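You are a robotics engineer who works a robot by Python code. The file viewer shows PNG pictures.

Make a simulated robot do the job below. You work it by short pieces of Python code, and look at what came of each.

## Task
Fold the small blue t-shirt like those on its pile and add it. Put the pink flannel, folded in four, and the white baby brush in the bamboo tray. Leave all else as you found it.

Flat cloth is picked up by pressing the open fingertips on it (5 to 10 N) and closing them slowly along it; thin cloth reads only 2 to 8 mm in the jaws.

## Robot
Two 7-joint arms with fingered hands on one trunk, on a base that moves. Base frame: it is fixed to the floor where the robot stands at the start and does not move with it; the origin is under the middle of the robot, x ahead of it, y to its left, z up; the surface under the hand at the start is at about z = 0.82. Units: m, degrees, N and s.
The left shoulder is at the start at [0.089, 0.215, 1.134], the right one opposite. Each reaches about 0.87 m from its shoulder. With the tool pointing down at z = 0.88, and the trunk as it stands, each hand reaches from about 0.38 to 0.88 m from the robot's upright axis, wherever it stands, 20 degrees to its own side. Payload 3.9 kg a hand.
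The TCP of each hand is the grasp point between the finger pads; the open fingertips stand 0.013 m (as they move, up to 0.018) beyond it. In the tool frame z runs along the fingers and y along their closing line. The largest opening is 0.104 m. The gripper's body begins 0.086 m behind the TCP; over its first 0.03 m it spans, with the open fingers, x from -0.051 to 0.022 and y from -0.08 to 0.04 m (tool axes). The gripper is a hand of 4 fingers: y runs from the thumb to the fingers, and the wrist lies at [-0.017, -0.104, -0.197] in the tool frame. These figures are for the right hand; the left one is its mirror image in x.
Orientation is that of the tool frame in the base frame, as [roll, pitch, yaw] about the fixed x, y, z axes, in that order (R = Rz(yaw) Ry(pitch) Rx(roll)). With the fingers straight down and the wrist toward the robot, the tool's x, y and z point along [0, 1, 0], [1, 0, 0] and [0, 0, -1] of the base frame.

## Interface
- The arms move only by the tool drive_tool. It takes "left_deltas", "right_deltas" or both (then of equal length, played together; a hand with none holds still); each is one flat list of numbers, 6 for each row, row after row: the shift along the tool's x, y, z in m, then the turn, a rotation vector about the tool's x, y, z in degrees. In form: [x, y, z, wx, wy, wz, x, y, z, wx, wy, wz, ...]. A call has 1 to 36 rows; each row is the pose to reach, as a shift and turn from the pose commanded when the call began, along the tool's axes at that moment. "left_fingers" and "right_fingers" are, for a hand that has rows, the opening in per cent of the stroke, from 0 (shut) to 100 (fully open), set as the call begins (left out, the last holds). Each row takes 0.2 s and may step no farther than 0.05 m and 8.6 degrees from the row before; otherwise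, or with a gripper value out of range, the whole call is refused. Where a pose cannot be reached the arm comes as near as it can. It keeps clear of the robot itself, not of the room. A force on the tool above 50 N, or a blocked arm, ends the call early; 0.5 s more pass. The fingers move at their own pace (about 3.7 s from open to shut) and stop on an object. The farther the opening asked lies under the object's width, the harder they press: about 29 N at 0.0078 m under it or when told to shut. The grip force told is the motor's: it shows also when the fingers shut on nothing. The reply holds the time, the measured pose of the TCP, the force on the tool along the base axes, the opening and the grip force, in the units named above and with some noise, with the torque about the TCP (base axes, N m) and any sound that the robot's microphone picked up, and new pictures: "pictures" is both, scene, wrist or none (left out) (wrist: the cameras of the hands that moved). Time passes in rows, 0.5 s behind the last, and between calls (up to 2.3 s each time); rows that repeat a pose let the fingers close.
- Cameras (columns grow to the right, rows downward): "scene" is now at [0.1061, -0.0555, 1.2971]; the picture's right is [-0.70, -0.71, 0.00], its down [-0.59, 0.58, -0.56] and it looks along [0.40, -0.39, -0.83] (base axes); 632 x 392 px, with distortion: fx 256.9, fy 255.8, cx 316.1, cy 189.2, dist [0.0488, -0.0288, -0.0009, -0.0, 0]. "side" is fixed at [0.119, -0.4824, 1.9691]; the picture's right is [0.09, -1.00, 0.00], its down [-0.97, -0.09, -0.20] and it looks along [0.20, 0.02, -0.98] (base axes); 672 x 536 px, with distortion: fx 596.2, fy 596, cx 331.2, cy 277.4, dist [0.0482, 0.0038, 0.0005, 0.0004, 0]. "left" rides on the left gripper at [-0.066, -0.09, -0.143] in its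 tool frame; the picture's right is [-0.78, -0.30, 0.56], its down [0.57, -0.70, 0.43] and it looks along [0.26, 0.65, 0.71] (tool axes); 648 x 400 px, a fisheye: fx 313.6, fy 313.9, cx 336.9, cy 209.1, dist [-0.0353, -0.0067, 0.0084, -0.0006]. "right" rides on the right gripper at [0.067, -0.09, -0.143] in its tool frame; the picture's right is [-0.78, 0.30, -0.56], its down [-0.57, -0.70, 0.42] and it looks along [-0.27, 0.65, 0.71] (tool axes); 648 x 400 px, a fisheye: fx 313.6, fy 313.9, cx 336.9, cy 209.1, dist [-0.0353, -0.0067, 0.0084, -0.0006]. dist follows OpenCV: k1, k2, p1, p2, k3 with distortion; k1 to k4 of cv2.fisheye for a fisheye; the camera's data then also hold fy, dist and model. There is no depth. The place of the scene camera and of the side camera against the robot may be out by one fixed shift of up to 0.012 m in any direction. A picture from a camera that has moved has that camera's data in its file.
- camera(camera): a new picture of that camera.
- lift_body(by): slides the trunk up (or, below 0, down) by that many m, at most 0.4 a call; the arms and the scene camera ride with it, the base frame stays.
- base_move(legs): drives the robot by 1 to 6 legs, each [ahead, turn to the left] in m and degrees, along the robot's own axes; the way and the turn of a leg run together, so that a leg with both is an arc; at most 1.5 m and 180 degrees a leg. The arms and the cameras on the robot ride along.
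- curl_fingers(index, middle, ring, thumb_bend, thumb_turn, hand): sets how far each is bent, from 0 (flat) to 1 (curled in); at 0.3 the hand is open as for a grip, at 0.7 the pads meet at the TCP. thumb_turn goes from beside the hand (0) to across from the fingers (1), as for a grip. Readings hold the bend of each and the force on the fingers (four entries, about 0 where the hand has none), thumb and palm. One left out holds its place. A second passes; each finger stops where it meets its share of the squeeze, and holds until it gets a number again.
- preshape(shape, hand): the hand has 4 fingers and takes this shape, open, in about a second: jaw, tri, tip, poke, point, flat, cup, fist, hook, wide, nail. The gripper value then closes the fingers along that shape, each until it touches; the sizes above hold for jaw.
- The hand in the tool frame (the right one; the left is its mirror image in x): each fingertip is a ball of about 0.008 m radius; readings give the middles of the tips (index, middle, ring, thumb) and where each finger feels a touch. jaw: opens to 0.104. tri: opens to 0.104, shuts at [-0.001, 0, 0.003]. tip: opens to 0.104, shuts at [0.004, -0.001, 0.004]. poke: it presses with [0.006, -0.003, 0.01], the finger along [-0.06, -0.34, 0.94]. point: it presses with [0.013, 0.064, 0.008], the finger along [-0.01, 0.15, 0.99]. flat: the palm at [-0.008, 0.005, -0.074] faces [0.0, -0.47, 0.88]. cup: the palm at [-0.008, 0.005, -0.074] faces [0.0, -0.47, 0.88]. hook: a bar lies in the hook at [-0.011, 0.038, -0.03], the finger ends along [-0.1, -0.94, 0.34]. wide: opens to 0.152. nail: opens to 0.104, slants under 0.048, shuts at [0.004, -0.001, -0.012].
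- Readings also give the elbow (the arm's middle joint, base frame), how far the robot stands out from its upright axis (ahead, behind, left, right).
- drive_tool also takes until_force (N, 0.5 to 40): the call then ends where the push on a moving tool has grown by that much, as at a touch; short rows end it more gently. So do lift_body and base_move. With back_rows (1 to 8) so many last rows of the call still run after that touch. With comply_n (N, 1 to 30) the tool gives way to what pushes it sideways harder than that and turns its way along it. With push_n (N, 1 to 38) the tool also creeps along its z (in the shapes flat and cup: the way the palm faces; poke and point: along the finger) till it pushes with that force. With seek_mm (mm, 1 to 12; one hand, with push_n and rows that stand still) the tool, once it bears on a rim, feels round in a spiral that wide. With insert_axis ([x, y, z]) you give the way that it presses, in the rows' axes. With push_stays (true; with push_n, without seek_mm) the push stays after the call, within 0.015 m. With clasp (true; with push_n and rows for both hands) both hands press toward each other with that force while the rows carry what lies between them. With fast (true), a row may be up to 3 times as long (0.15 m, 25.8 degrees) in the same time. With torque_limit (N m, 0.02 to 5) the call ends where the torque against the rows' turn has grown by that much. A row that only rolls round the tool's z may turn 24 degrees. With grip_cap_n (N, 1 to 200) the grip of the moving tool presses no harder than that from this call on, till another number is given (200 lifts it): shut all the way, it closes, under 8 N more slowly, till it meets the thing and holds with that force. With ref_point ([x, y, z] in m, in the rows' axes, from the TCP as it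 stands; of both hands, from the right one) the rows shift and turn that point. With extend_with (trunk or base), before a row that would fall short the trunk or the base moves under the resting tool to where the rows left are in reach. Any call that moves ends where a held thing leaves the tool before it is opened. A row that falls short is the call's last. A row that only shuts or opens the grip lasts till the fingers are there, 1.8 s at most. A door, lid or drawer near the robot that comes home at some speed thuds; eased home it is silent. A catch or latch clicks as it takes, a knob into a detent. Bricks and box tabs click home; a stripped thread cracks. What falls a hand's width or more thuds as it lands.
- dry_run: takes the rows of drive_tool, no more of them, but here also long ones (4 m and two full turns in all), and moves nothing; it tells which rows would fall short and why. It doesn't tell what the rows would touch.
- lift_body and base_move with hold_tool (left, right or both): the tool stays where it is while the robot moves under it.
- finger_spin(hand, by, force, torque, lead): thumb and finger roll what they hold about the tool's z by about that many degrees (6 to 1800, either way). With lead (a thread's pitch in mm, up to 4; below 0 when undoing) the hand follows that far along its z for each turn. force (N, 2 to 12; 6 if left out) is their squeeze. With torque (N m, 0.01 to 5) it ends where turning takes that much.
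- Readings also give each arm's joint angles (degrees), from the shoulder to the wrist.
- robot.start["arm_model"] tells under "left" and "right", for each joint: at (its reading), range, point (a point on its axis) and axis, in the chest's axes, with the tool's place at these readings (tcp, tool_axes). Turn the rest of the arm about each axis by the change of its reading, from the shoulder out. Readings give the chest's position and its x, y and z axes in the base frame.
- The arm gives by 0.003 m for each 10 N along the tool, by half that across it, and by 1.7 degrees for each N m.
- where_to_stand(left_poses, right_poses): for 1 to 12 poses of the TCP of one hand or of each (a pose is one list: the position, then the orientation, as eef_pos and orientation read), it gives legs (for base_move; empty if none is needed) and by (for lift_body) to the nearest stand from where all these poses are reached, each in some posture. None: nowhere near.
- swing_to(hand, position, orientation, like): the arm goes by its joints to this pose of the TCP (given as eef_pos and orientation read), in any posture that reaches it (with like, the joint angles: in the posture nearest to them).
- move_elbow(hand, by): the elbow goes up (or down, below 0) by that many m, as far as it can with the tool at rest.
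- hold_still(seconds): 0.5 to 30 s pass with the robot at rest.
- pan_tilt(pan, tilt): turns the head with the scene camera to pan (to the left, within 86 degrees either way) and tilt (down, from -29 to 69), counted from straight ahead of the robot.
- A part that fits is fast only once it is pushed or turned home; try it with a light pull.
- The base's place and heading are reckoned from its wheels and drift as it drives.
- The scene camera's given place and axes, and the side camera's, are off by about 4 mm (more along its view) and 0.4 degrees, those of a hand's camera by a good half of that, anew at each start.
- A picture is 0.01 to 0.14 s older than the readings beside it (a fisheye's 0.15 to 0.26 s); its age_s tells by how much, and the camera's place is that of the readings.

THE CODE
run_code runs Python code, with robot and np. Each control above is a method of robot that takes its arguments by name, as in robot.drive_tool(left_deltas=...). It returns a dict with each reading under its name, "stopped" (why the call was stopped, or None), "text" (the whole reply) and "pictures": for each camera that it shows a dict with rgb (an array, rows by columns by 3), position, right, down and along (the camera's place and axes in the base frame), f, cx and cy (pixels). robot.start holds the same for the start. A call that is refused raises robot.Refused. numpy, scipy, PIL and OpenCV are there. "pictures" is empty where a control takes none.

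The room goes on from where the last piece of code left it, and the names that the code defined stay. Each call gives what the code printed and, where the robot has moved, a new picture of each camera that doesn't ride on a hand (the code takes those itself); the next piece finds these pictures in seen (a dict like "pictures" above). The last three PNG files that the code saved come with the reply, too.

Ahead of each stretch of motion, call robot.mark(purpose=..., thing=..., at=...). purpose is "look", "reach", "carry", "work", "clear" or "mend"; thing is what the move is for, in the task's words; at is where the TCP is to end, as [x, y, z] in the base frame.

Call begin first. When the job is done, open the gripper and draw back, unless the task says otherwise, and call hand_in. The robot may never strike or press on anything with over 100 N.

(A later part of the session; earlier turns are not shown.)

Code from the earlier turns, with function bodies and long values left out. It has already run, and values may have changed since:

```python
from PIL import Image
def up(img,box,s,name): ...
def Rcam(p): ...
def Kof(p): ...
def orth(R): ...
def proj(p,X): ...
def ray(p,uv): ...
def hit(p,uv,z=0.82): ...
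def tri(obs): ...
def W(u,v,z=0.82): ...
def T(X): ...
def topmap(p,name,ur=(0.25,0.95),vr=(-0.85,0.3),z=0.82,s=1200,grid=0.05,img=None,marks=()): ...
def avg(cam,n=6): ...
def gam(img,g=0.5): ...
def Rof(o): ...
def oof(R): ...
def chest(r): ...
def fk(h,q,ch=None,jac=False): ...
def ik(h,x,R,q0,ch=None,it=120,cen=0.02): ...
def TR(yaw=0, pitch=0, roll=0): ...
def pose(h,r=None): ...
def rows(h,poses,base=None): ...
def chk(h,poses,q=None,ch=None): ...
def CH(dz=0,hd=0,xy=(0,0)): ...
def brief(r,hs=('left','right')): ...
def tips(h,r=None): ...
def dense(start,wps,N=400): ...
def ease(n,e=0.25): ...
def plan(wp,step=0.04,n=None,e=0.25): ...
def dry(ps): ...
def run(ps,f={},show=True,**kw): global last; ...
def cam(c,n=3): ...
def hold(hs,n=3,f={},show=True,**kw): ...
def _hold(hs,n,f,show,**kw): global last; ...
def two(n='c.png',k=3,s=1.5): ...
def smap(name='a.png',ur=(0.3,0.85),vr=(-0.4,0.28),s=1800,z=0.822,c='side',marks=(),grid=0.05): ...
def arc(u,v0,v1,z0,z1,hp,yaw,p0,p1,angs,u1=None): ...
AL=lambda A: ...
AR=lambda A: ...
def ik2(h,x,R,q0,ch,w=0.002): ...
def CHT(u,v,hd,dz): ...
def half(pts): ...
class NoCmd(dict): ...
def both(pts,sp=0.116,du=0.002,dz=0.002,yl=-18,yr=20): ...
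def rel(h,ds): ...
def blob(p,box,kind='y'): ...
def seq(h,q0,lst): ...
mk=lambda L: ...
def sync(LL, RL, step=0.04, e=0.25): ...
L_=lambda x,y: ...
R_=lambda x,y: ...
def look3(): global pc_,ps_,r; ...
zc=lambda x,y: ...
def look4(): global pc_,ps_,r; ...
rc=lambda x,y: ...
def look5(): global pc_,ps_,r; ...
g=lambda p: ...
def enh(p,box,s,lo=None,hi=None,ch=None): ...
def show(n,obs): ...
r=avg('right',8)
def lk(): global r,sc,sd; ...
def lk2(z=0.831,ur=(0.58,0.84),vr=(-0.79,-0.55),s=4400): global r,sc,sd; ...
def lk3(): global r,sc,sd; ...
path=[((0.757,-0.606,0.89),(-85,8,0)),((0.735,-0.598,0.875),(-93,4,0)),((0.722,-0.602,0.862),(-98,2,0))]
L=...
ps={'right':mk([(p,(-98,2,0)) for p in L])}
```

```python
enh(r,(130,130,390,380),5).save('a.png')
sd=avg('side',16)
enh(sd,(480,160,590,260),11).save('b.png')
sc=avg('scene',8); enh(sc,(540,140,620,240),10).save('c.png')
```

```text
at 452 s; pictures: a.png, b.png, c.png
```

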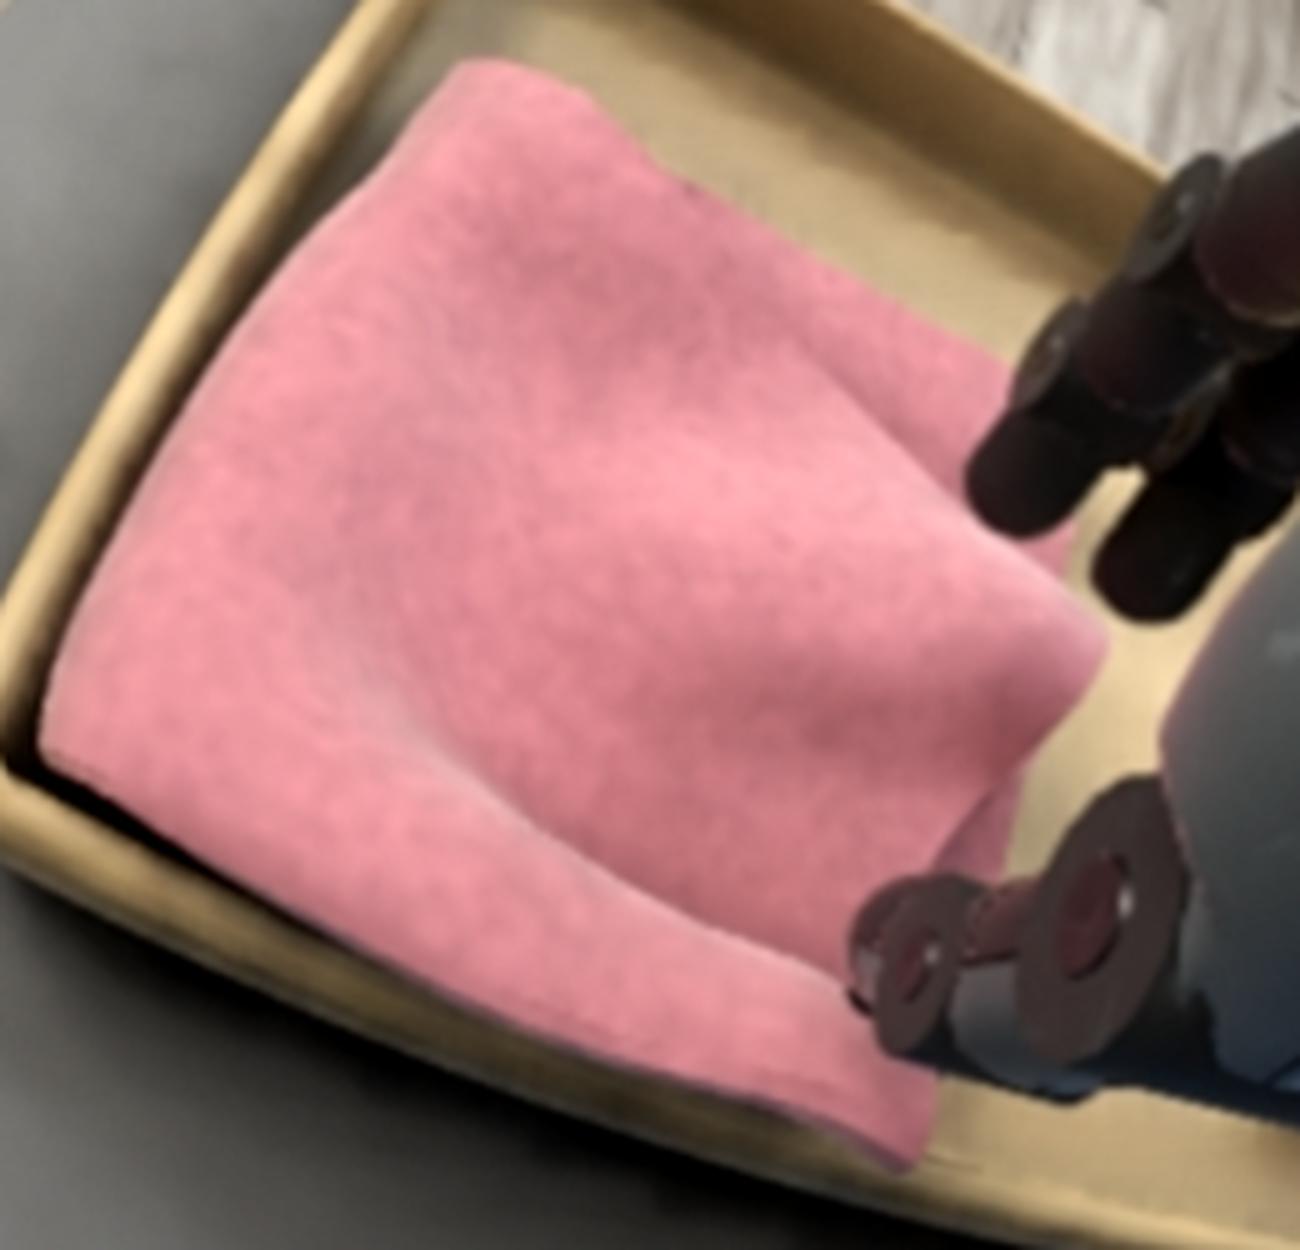

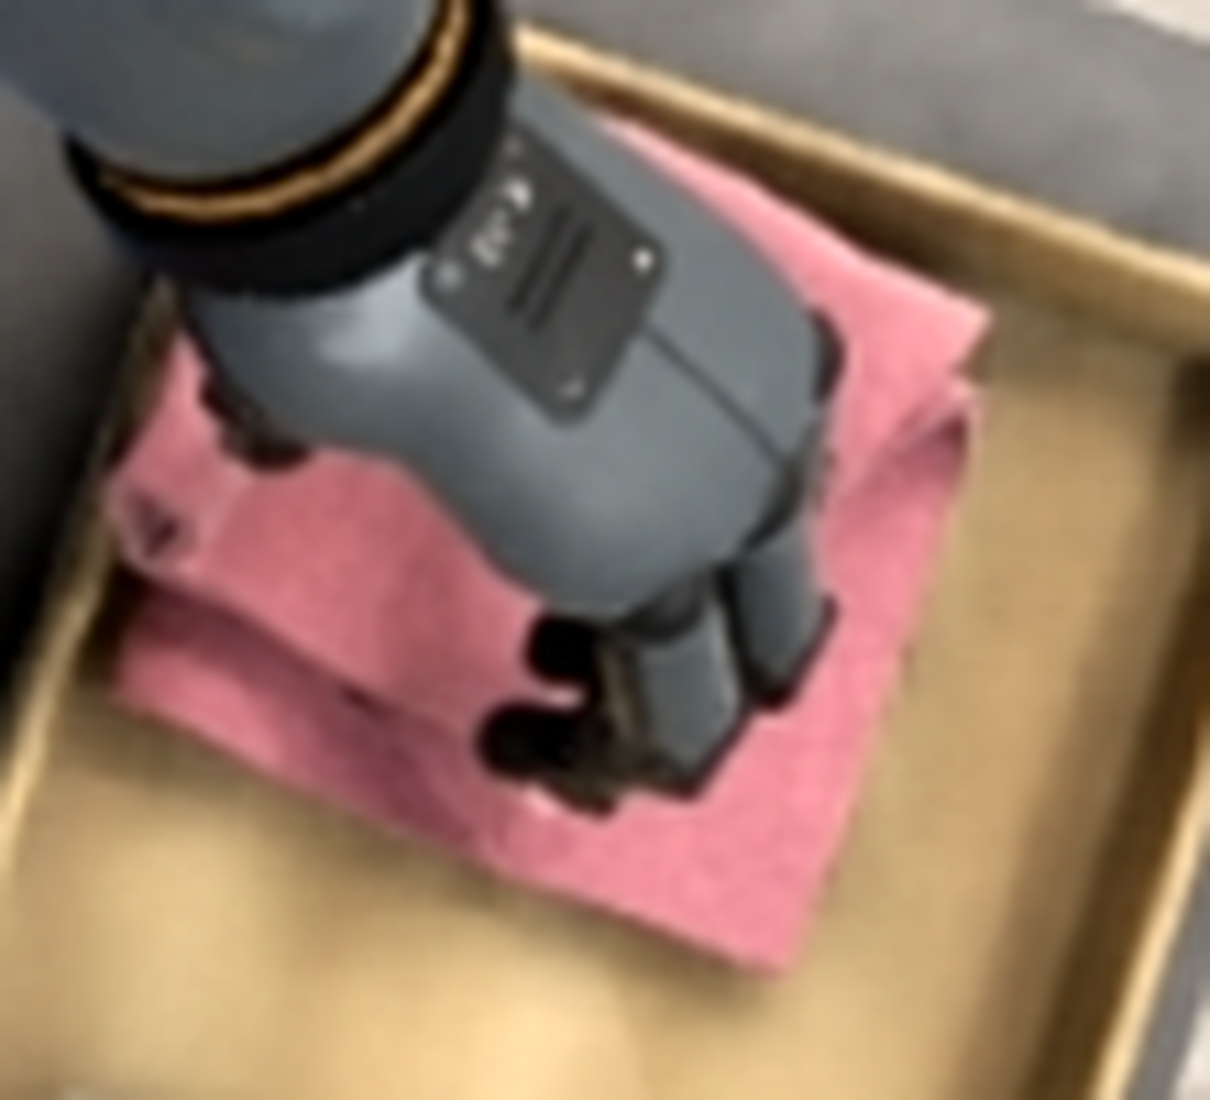

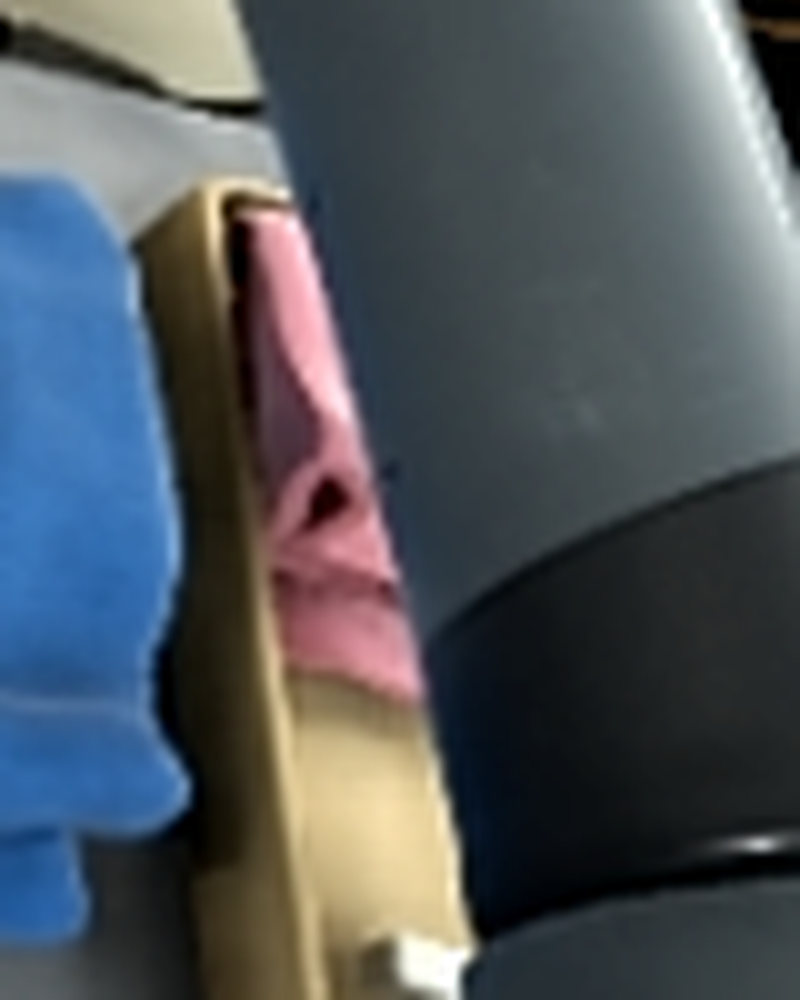

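```python
sd2=dict(sd);sd2['position']=sd['position']+W(-0.004,-0.005,0)
def tt(a,b):
    X,e=tri([(r,(130+a[0]/5-.5,130+a[1]/5-.5)),(sd2,(480+b[0]/11-.5,160+b[1]/11-.5))]);print(T(X).round(4),e)
tt((1108,645),(545,812))
tt((905,1170),(135,565))
tt((905,1170),(110,500))
tt((1030,760),(420,705))
tt((940,850),(300,640))
tt((470,62),(990,320))
# luminance stretch of the side view
p=avg('side',40)
im=p['rgb'][195:250,485:565].astype(float)
from scipy.ndimage import gaussian_filter
y=im[...,0]*0.5+im[...,1]*0.3+im[...,2]*0.2
y=y+1.2*(y-gaussian_filter(y,1.2))
Image.fromarray(np.clip((y-60)/(190-60)*255,0,255).astype(np.uint8)).resize((80*15,55*15),Image.BICUBIC).save('a.png')
r=avg('right',30)
im=r['rgb'][150:330,230:370].astype(float);y=im[...,0]*0.4+im[...,1]*0.4+im[...,2]*0.2
y=y+1.0*(y-gaussian_filter(y,2))
Image.fromarray(np.clip((y-np.percentile(y,20))/(np.percentile(y,99)-np.percentile(y,20))*255,0,255).astype(np.uint8)).resize((140*6,180*6),Image.BICUBIC).save('b.png')
```

```text
[ 0.6858 -0.6665  0.8568] [0.0001, 0.0001]
[ 0.7016 -0.5823  0.8567] [0.0035, 0.0035]
[ 0.7074 -0.5765  0.8672] [0.0001, 0.0001]
[ 0.6961 -0.6407  0.8579] [0.0008, 0.0008]
[ 0.7034 -0.6216  0.8515] [0.0039, 0.0039]
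[ 0.8114 -0.7158  0.8409] [0.0029, 0.0029]
at 452 s; pictures: a.png, b.png
```

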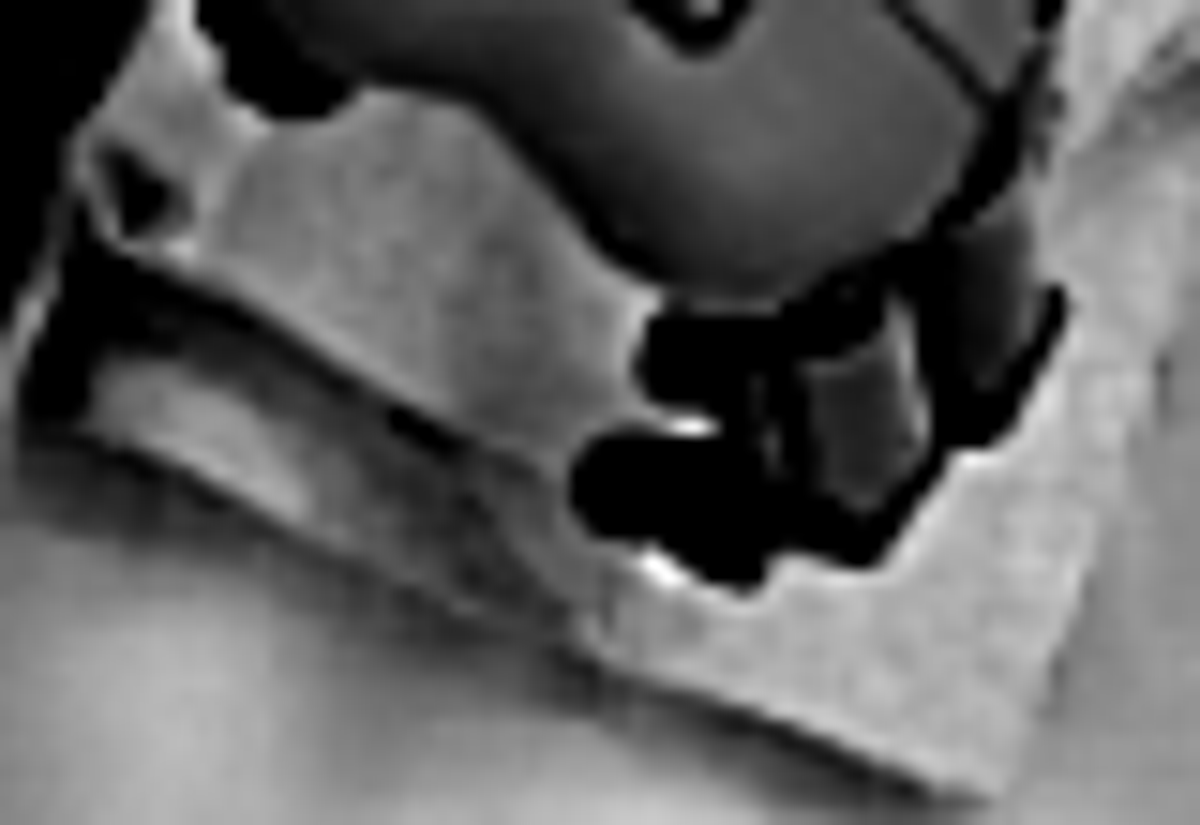

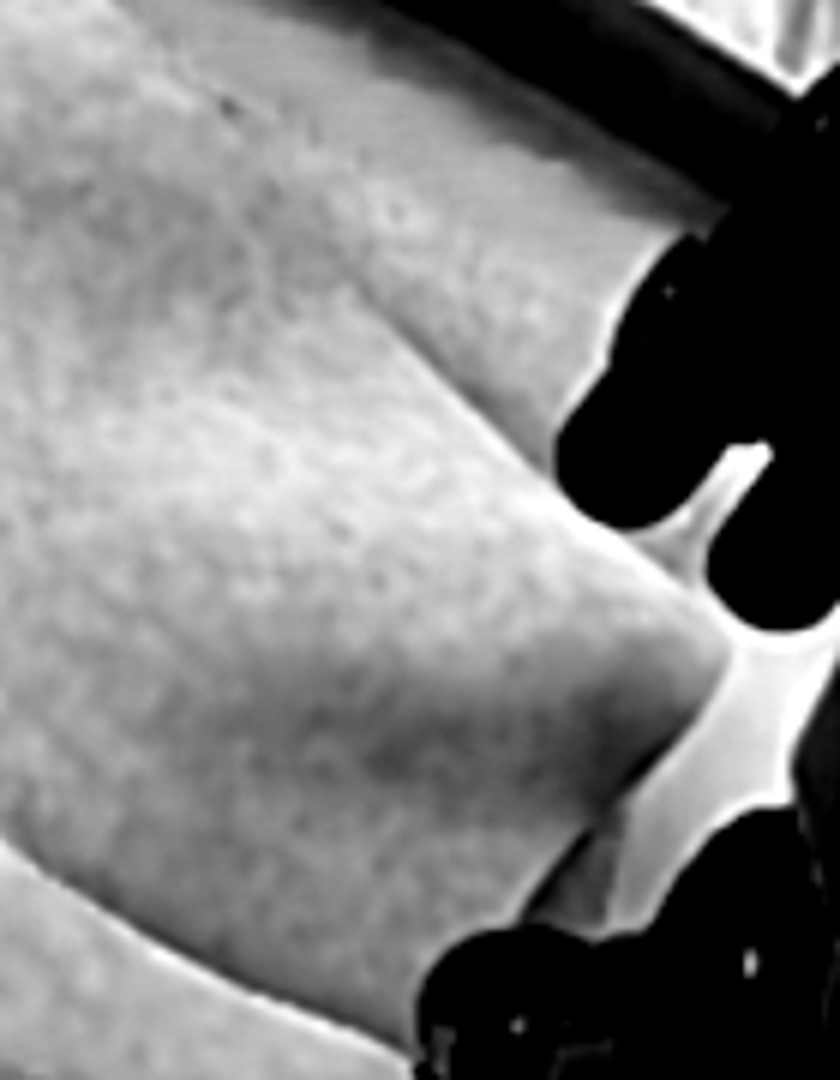

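```python
robot.mark(purpose="mend",thing="pink flannel",at=list(W(0.675,-0.635,0.885)))
ps=plan({'right':mk([((0.70,-0.633,0.903),(-50,14,0)),((0.675,-0.635,0.885),(0,30,0))])})
print(len(ps['right']))
if dry(ps):
    run(ps,{'right':36}); lk3()
```

```text
19
dry: every row is in reach
t 456.1 stopped: None chest z 1.2043
  right T [ 0.6752 -0.6347  0.8849] ori [149.9, 0.2, 73.2] F [-0.3, -0.1, 1.8] w 0.0354 gf 0.0 ff [0.0, 0.0, 0.0, 0.0, 0.1, 0.0] q [-28.  60.   5.  99.   2. -10.  61.] elb [ 0.15 -0.64  1.07]
   | right joints allow a turn about the tool's z of: [230.0, -310.0]
[[ 0.6989 -0.6259  0.8947]
 [ 0.6995 -0.6456  0.8946]
 [ 0.6989 -0.667   0.8986]
 [ 0.6525 -0.6344  0.8688]]
at 456 s; pictures: scene, side, a.png, b.png, c.png
```

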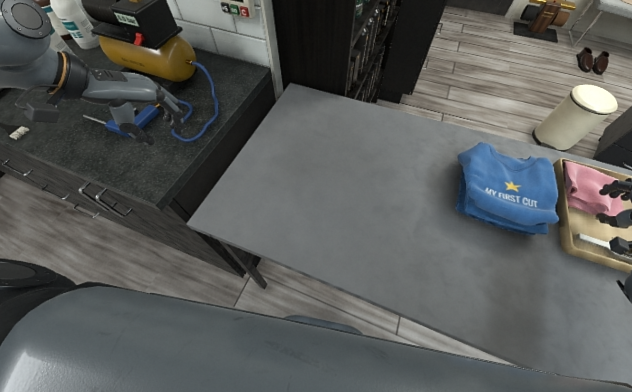

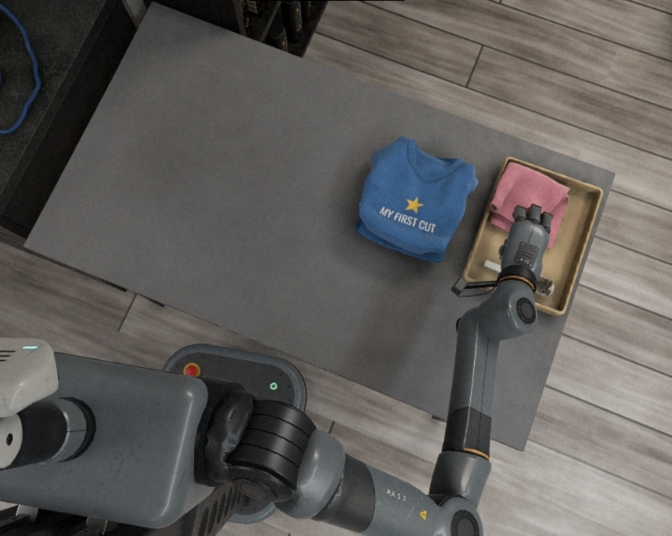

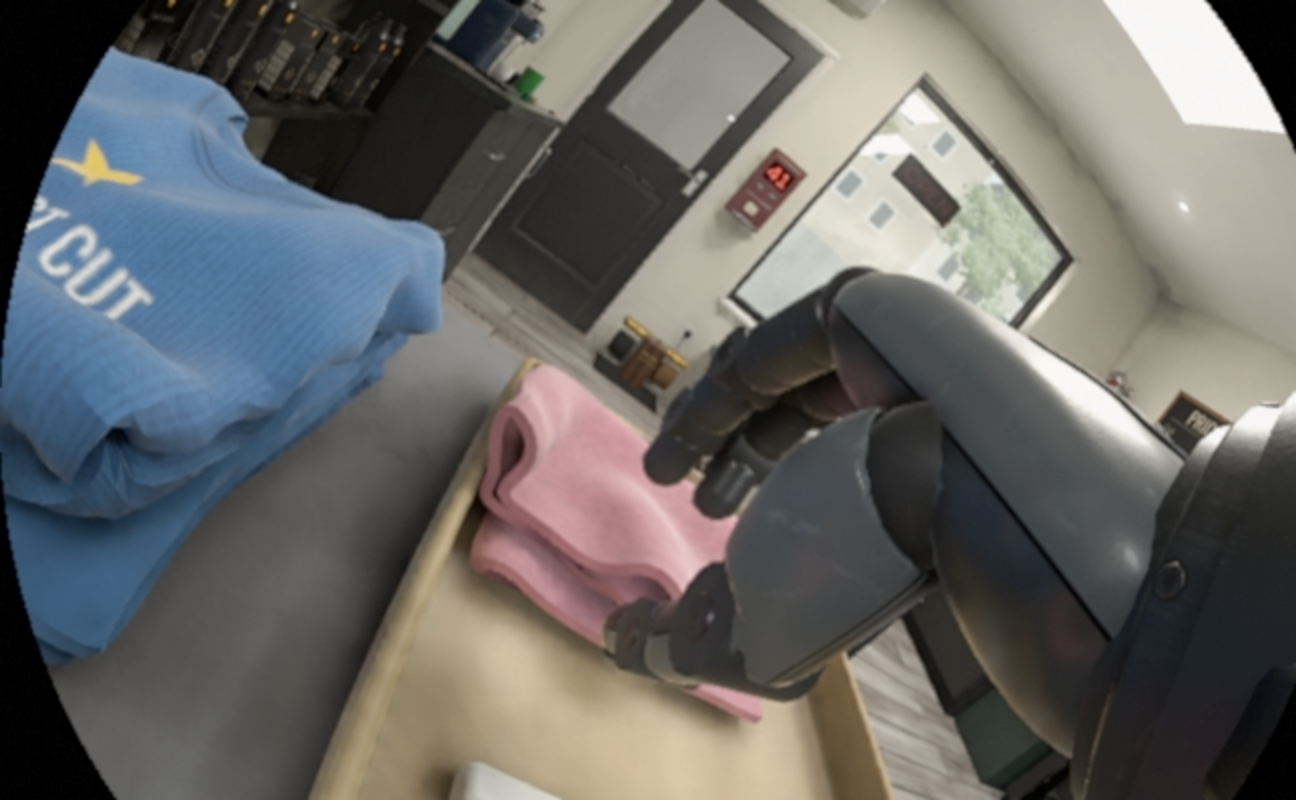

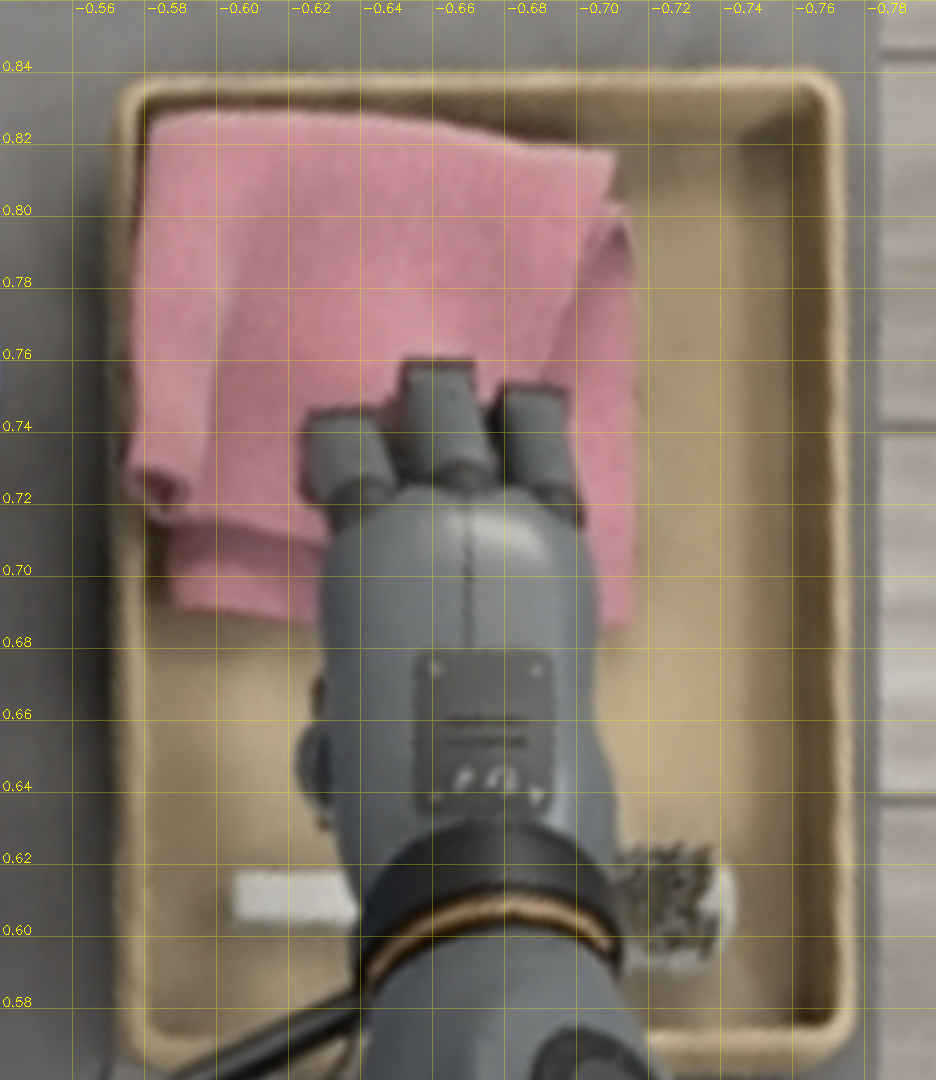

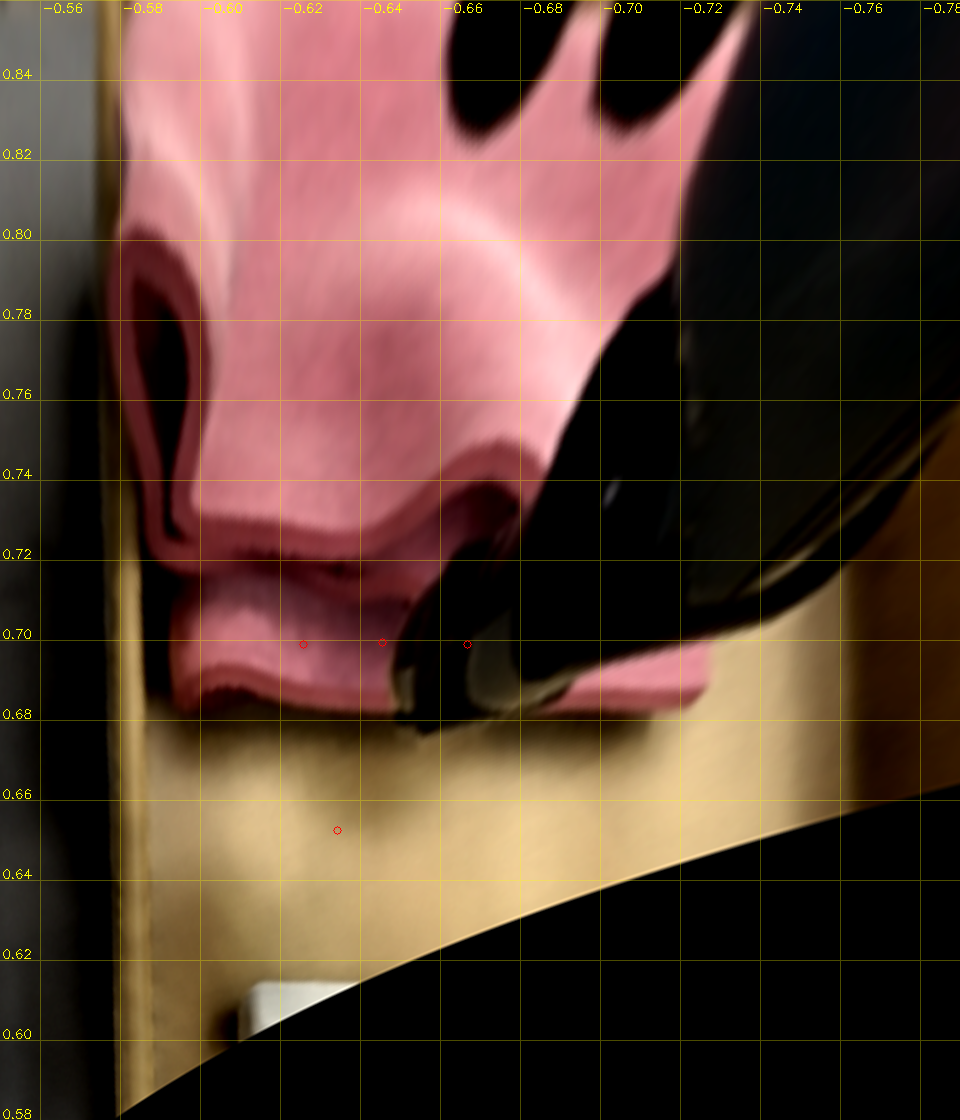

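```python
import cv2
from PIL import ImageDraw
def frontmap(p,name,u,vr=(-0.73,-0.56),zr=(0.81,0.90),s=7000,marks=None):
    vs=np.arange(vr[1],vr[0],-1/s);zs=np.arange(zr[1],zr[0],-1/s)
    V,Z=np.meshgrid(vs,zs);o=W(0,0,0);eu=W(1,0,0)-o;ev=W(0,1,0)-o
    X=o+u*eu+V.reshape(-1,1)*ev+Z.reshape(-1,1)*np.array([0,0,1.])
    px=proj(p,X).astype(np.float32)
    im=cv2.remap(gam(p['rgb'],0.8),px[:,0].reshape(V.shape),px[:,1].reshape(V.shape),cv2.INTER_CUBIC)
    I=Image.fromarray(im);d=ImageDraw.Draw(I)
    for v in np.arange(-0.80,-0.5,0.01):
        x=(vr[1]-v)*s;d.line([(x,0),(x,12)],fill=(255,255,0));d.text((x+2,12),'%.2f'%v,fill=(255,255,0))
        for z in np.arange(0.80,0.92,0.01): d.ellipse([x-1,(zr[1]-z)*s-1,x+1,(zr[1]-z)*s+1],fill=(255,255,0))
    for z in np.arange(0.80,0.92,0.01): d.text((2,(zr[1]-z)*s),'%.2f'%z,fill=(255,255,0))
    I.save(name)
r=avg('right',24)
frontmap(r,'a.png',0.703)
enh(r,(220,165,400,375),6).save('b.png')
sc=avg('scene',24); enh(sc,(555,150,632,235),12).save('c.png')
print(T(r['position']))
```

```text
[ 0.5241 -0.5674  0.9636]
at 456 s; pictures: a.png, b.png, c.png
```

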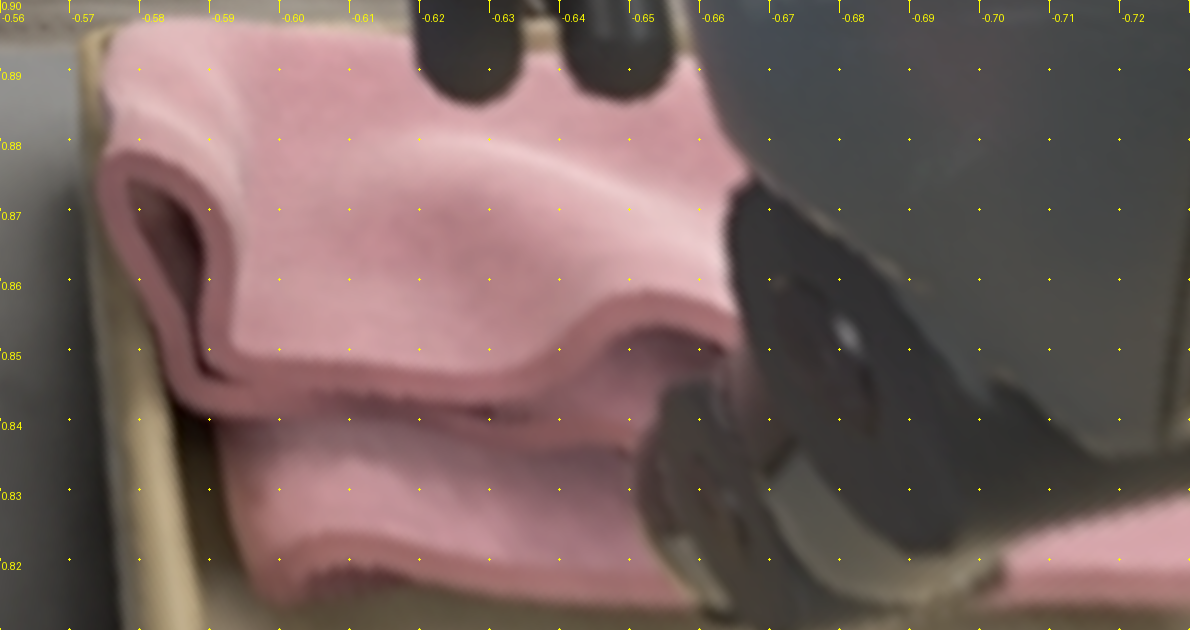

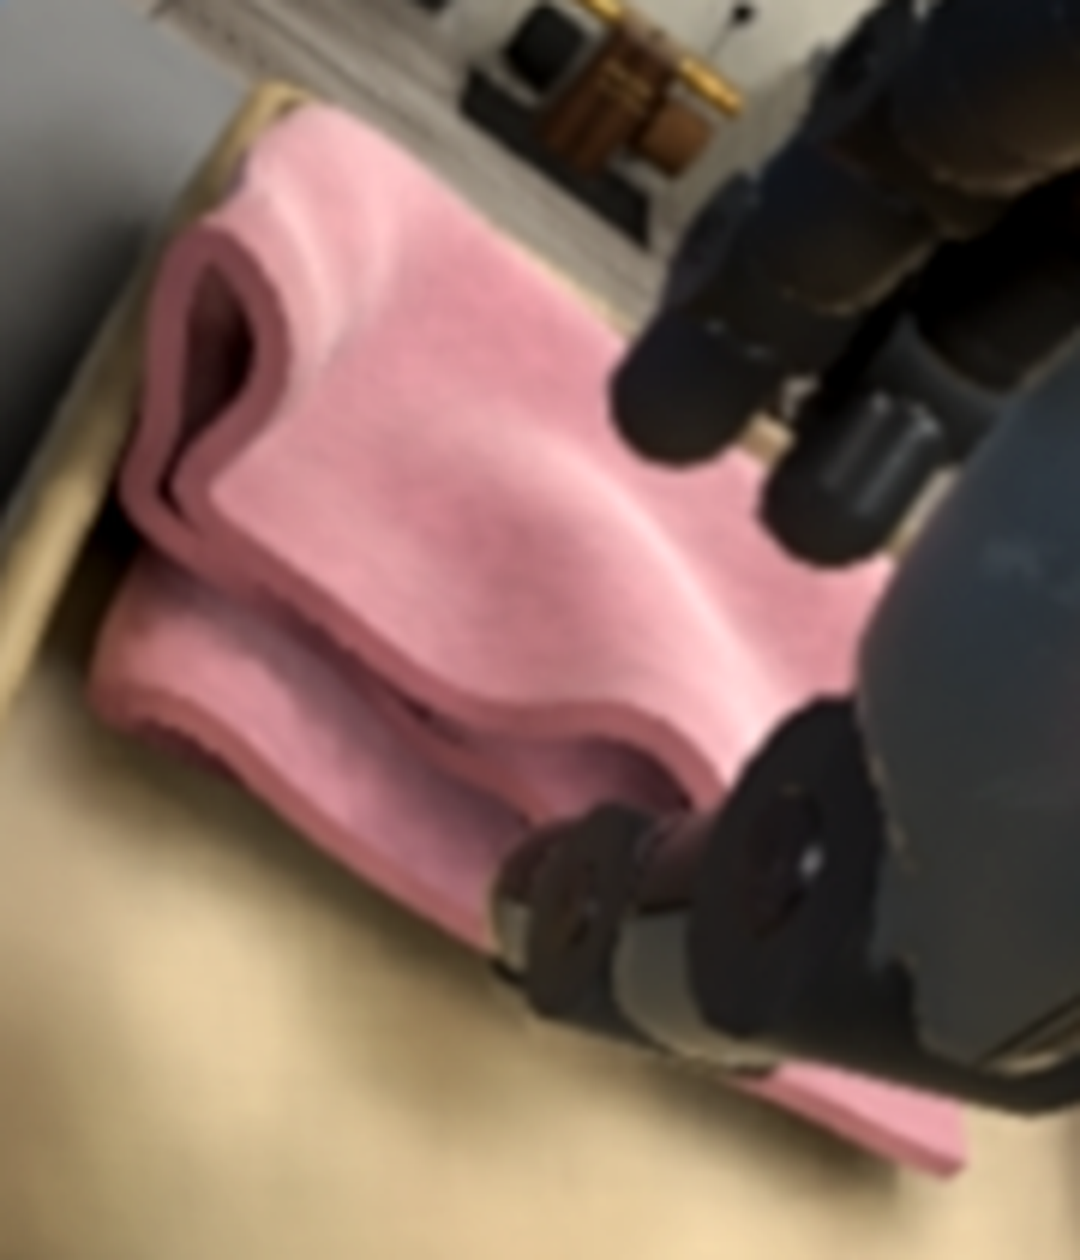

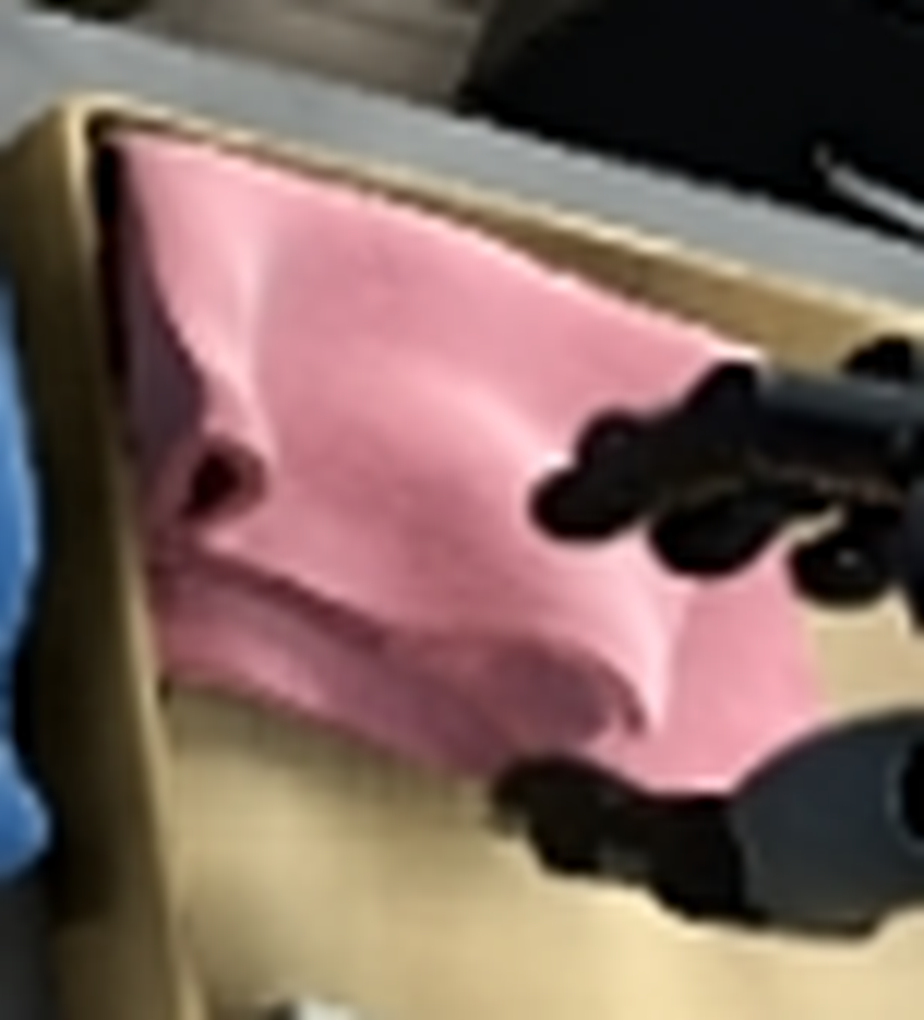

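```python
ps_=dict(p);ps_['position']=p['position']+W(-0.004,-0.005,0)
def st(im,lo,hi): return np.clip((im.astype(float)-lo)/(hi-lo)*255,0,255).astype(np.uint8)
topmap(ps_,'a.png',ur=(0.66,0.75),vr=(-0.73,-0.57),s=7000,z=0.836,img=st(p['rgb'],60,220),grid=0.01)
# scene camera offset from thumb tip & lower-half corners
print('scene pos',T(sc['position']))
print(proj(sc,np.array([W(*t) for t in tips('right')])))
topmap(sc,'b.png',ur=(0.65,0.76),vr=(-0.74,-0.57),s=7000,z=0.836,img=st(sc['rgb'],40,240),grid=0.01)
topmap(r,'c.png',ur=(0.65,0.76),vr=(-0.74,-0.57),s=7000,z=0.836,img=st(r['rgb'],20,220),grid=0.01)
```

```text
scene pos [ 0.1833 -0.143   1.3911]
[[603.9662 192.8739]
 [613.4648 195.4887]
 [625.5292 197.8193]
 [601.0855 216.7719]]
at 456 s; pictures: a.png, b.png, c.png
```

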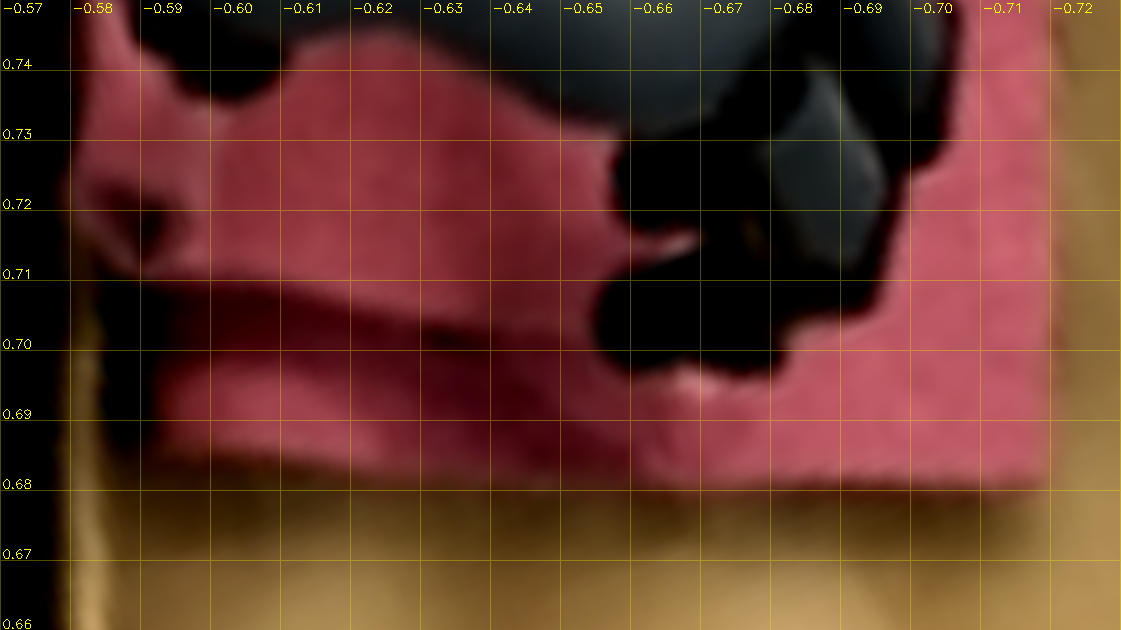

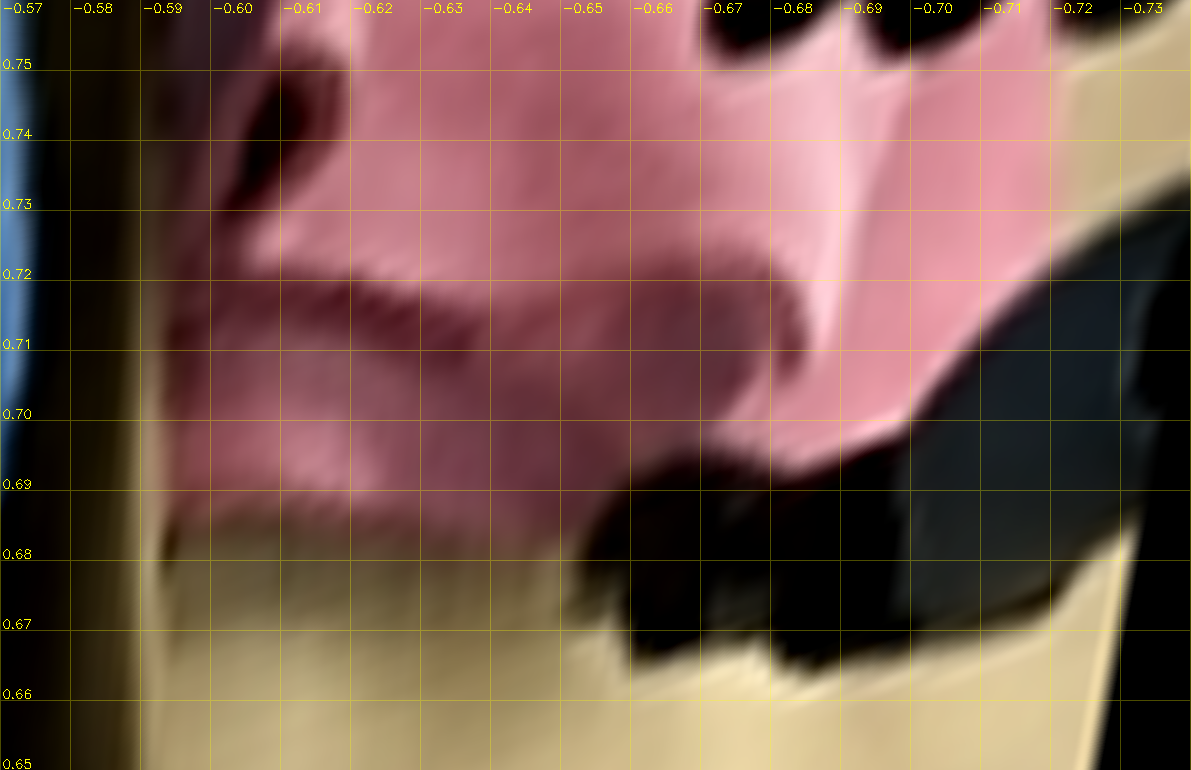

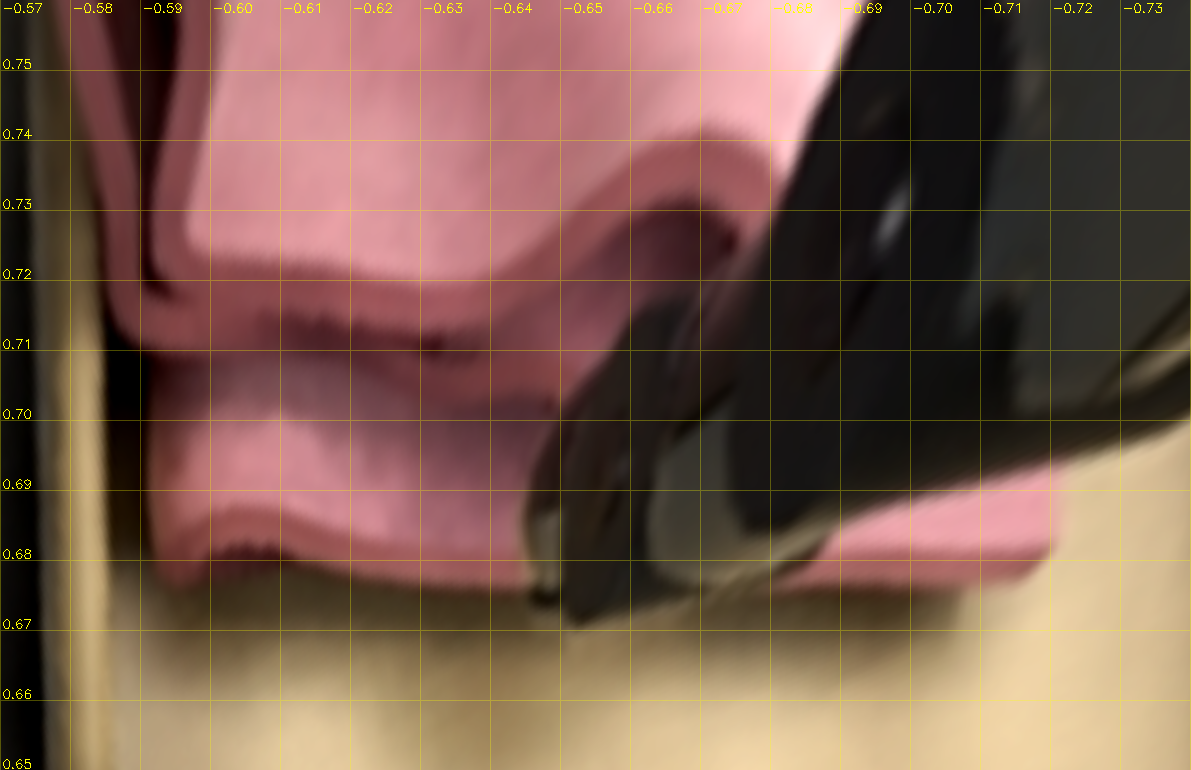

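```python
r_near=r
robot.mark(purpose="mend",thing="pink flannel",at=list(W(0.676,-0.630,0.864)))
ps=plan({'right':mk([((0.672,-0.633,0.882),(-48,15,0)),((0.676,-0.630,0.864),(-95,2,0))])})
print(len(ps['right']))
if dry(ps):
    run(ps,{'right':37}); lk3()
```

```text
18
dry: every row is in reach
t 459.9 stopped: None chest z 1.2043
  right T [ 0.6758 -0.6294  0.8638] ori [178.3, 0.0, -21.8] F [-0.2, -0.1, 0.0] w 0.0373 gf 0.0 ff [0.0, 0.0, 0.0, 0.1, 0.0, 0.0] q [  18.   38.   -2.   80.   -1. -107.   99.] elb [ 0.33 -0.53  1.  ]
   | right joints allow a turn about the tool's z of: [20.0, -200.0]
[[ 0.6818 -0.6573  0.861 ]
 [ 0.6625 -0.6555  0.8608]
 [ 0.6411 -0.6538  0.8644]
 [ 0.6785 -0.6019  0.8604]]
at 460 s; pictures: scene, side, a.png, b.png, c.png
```

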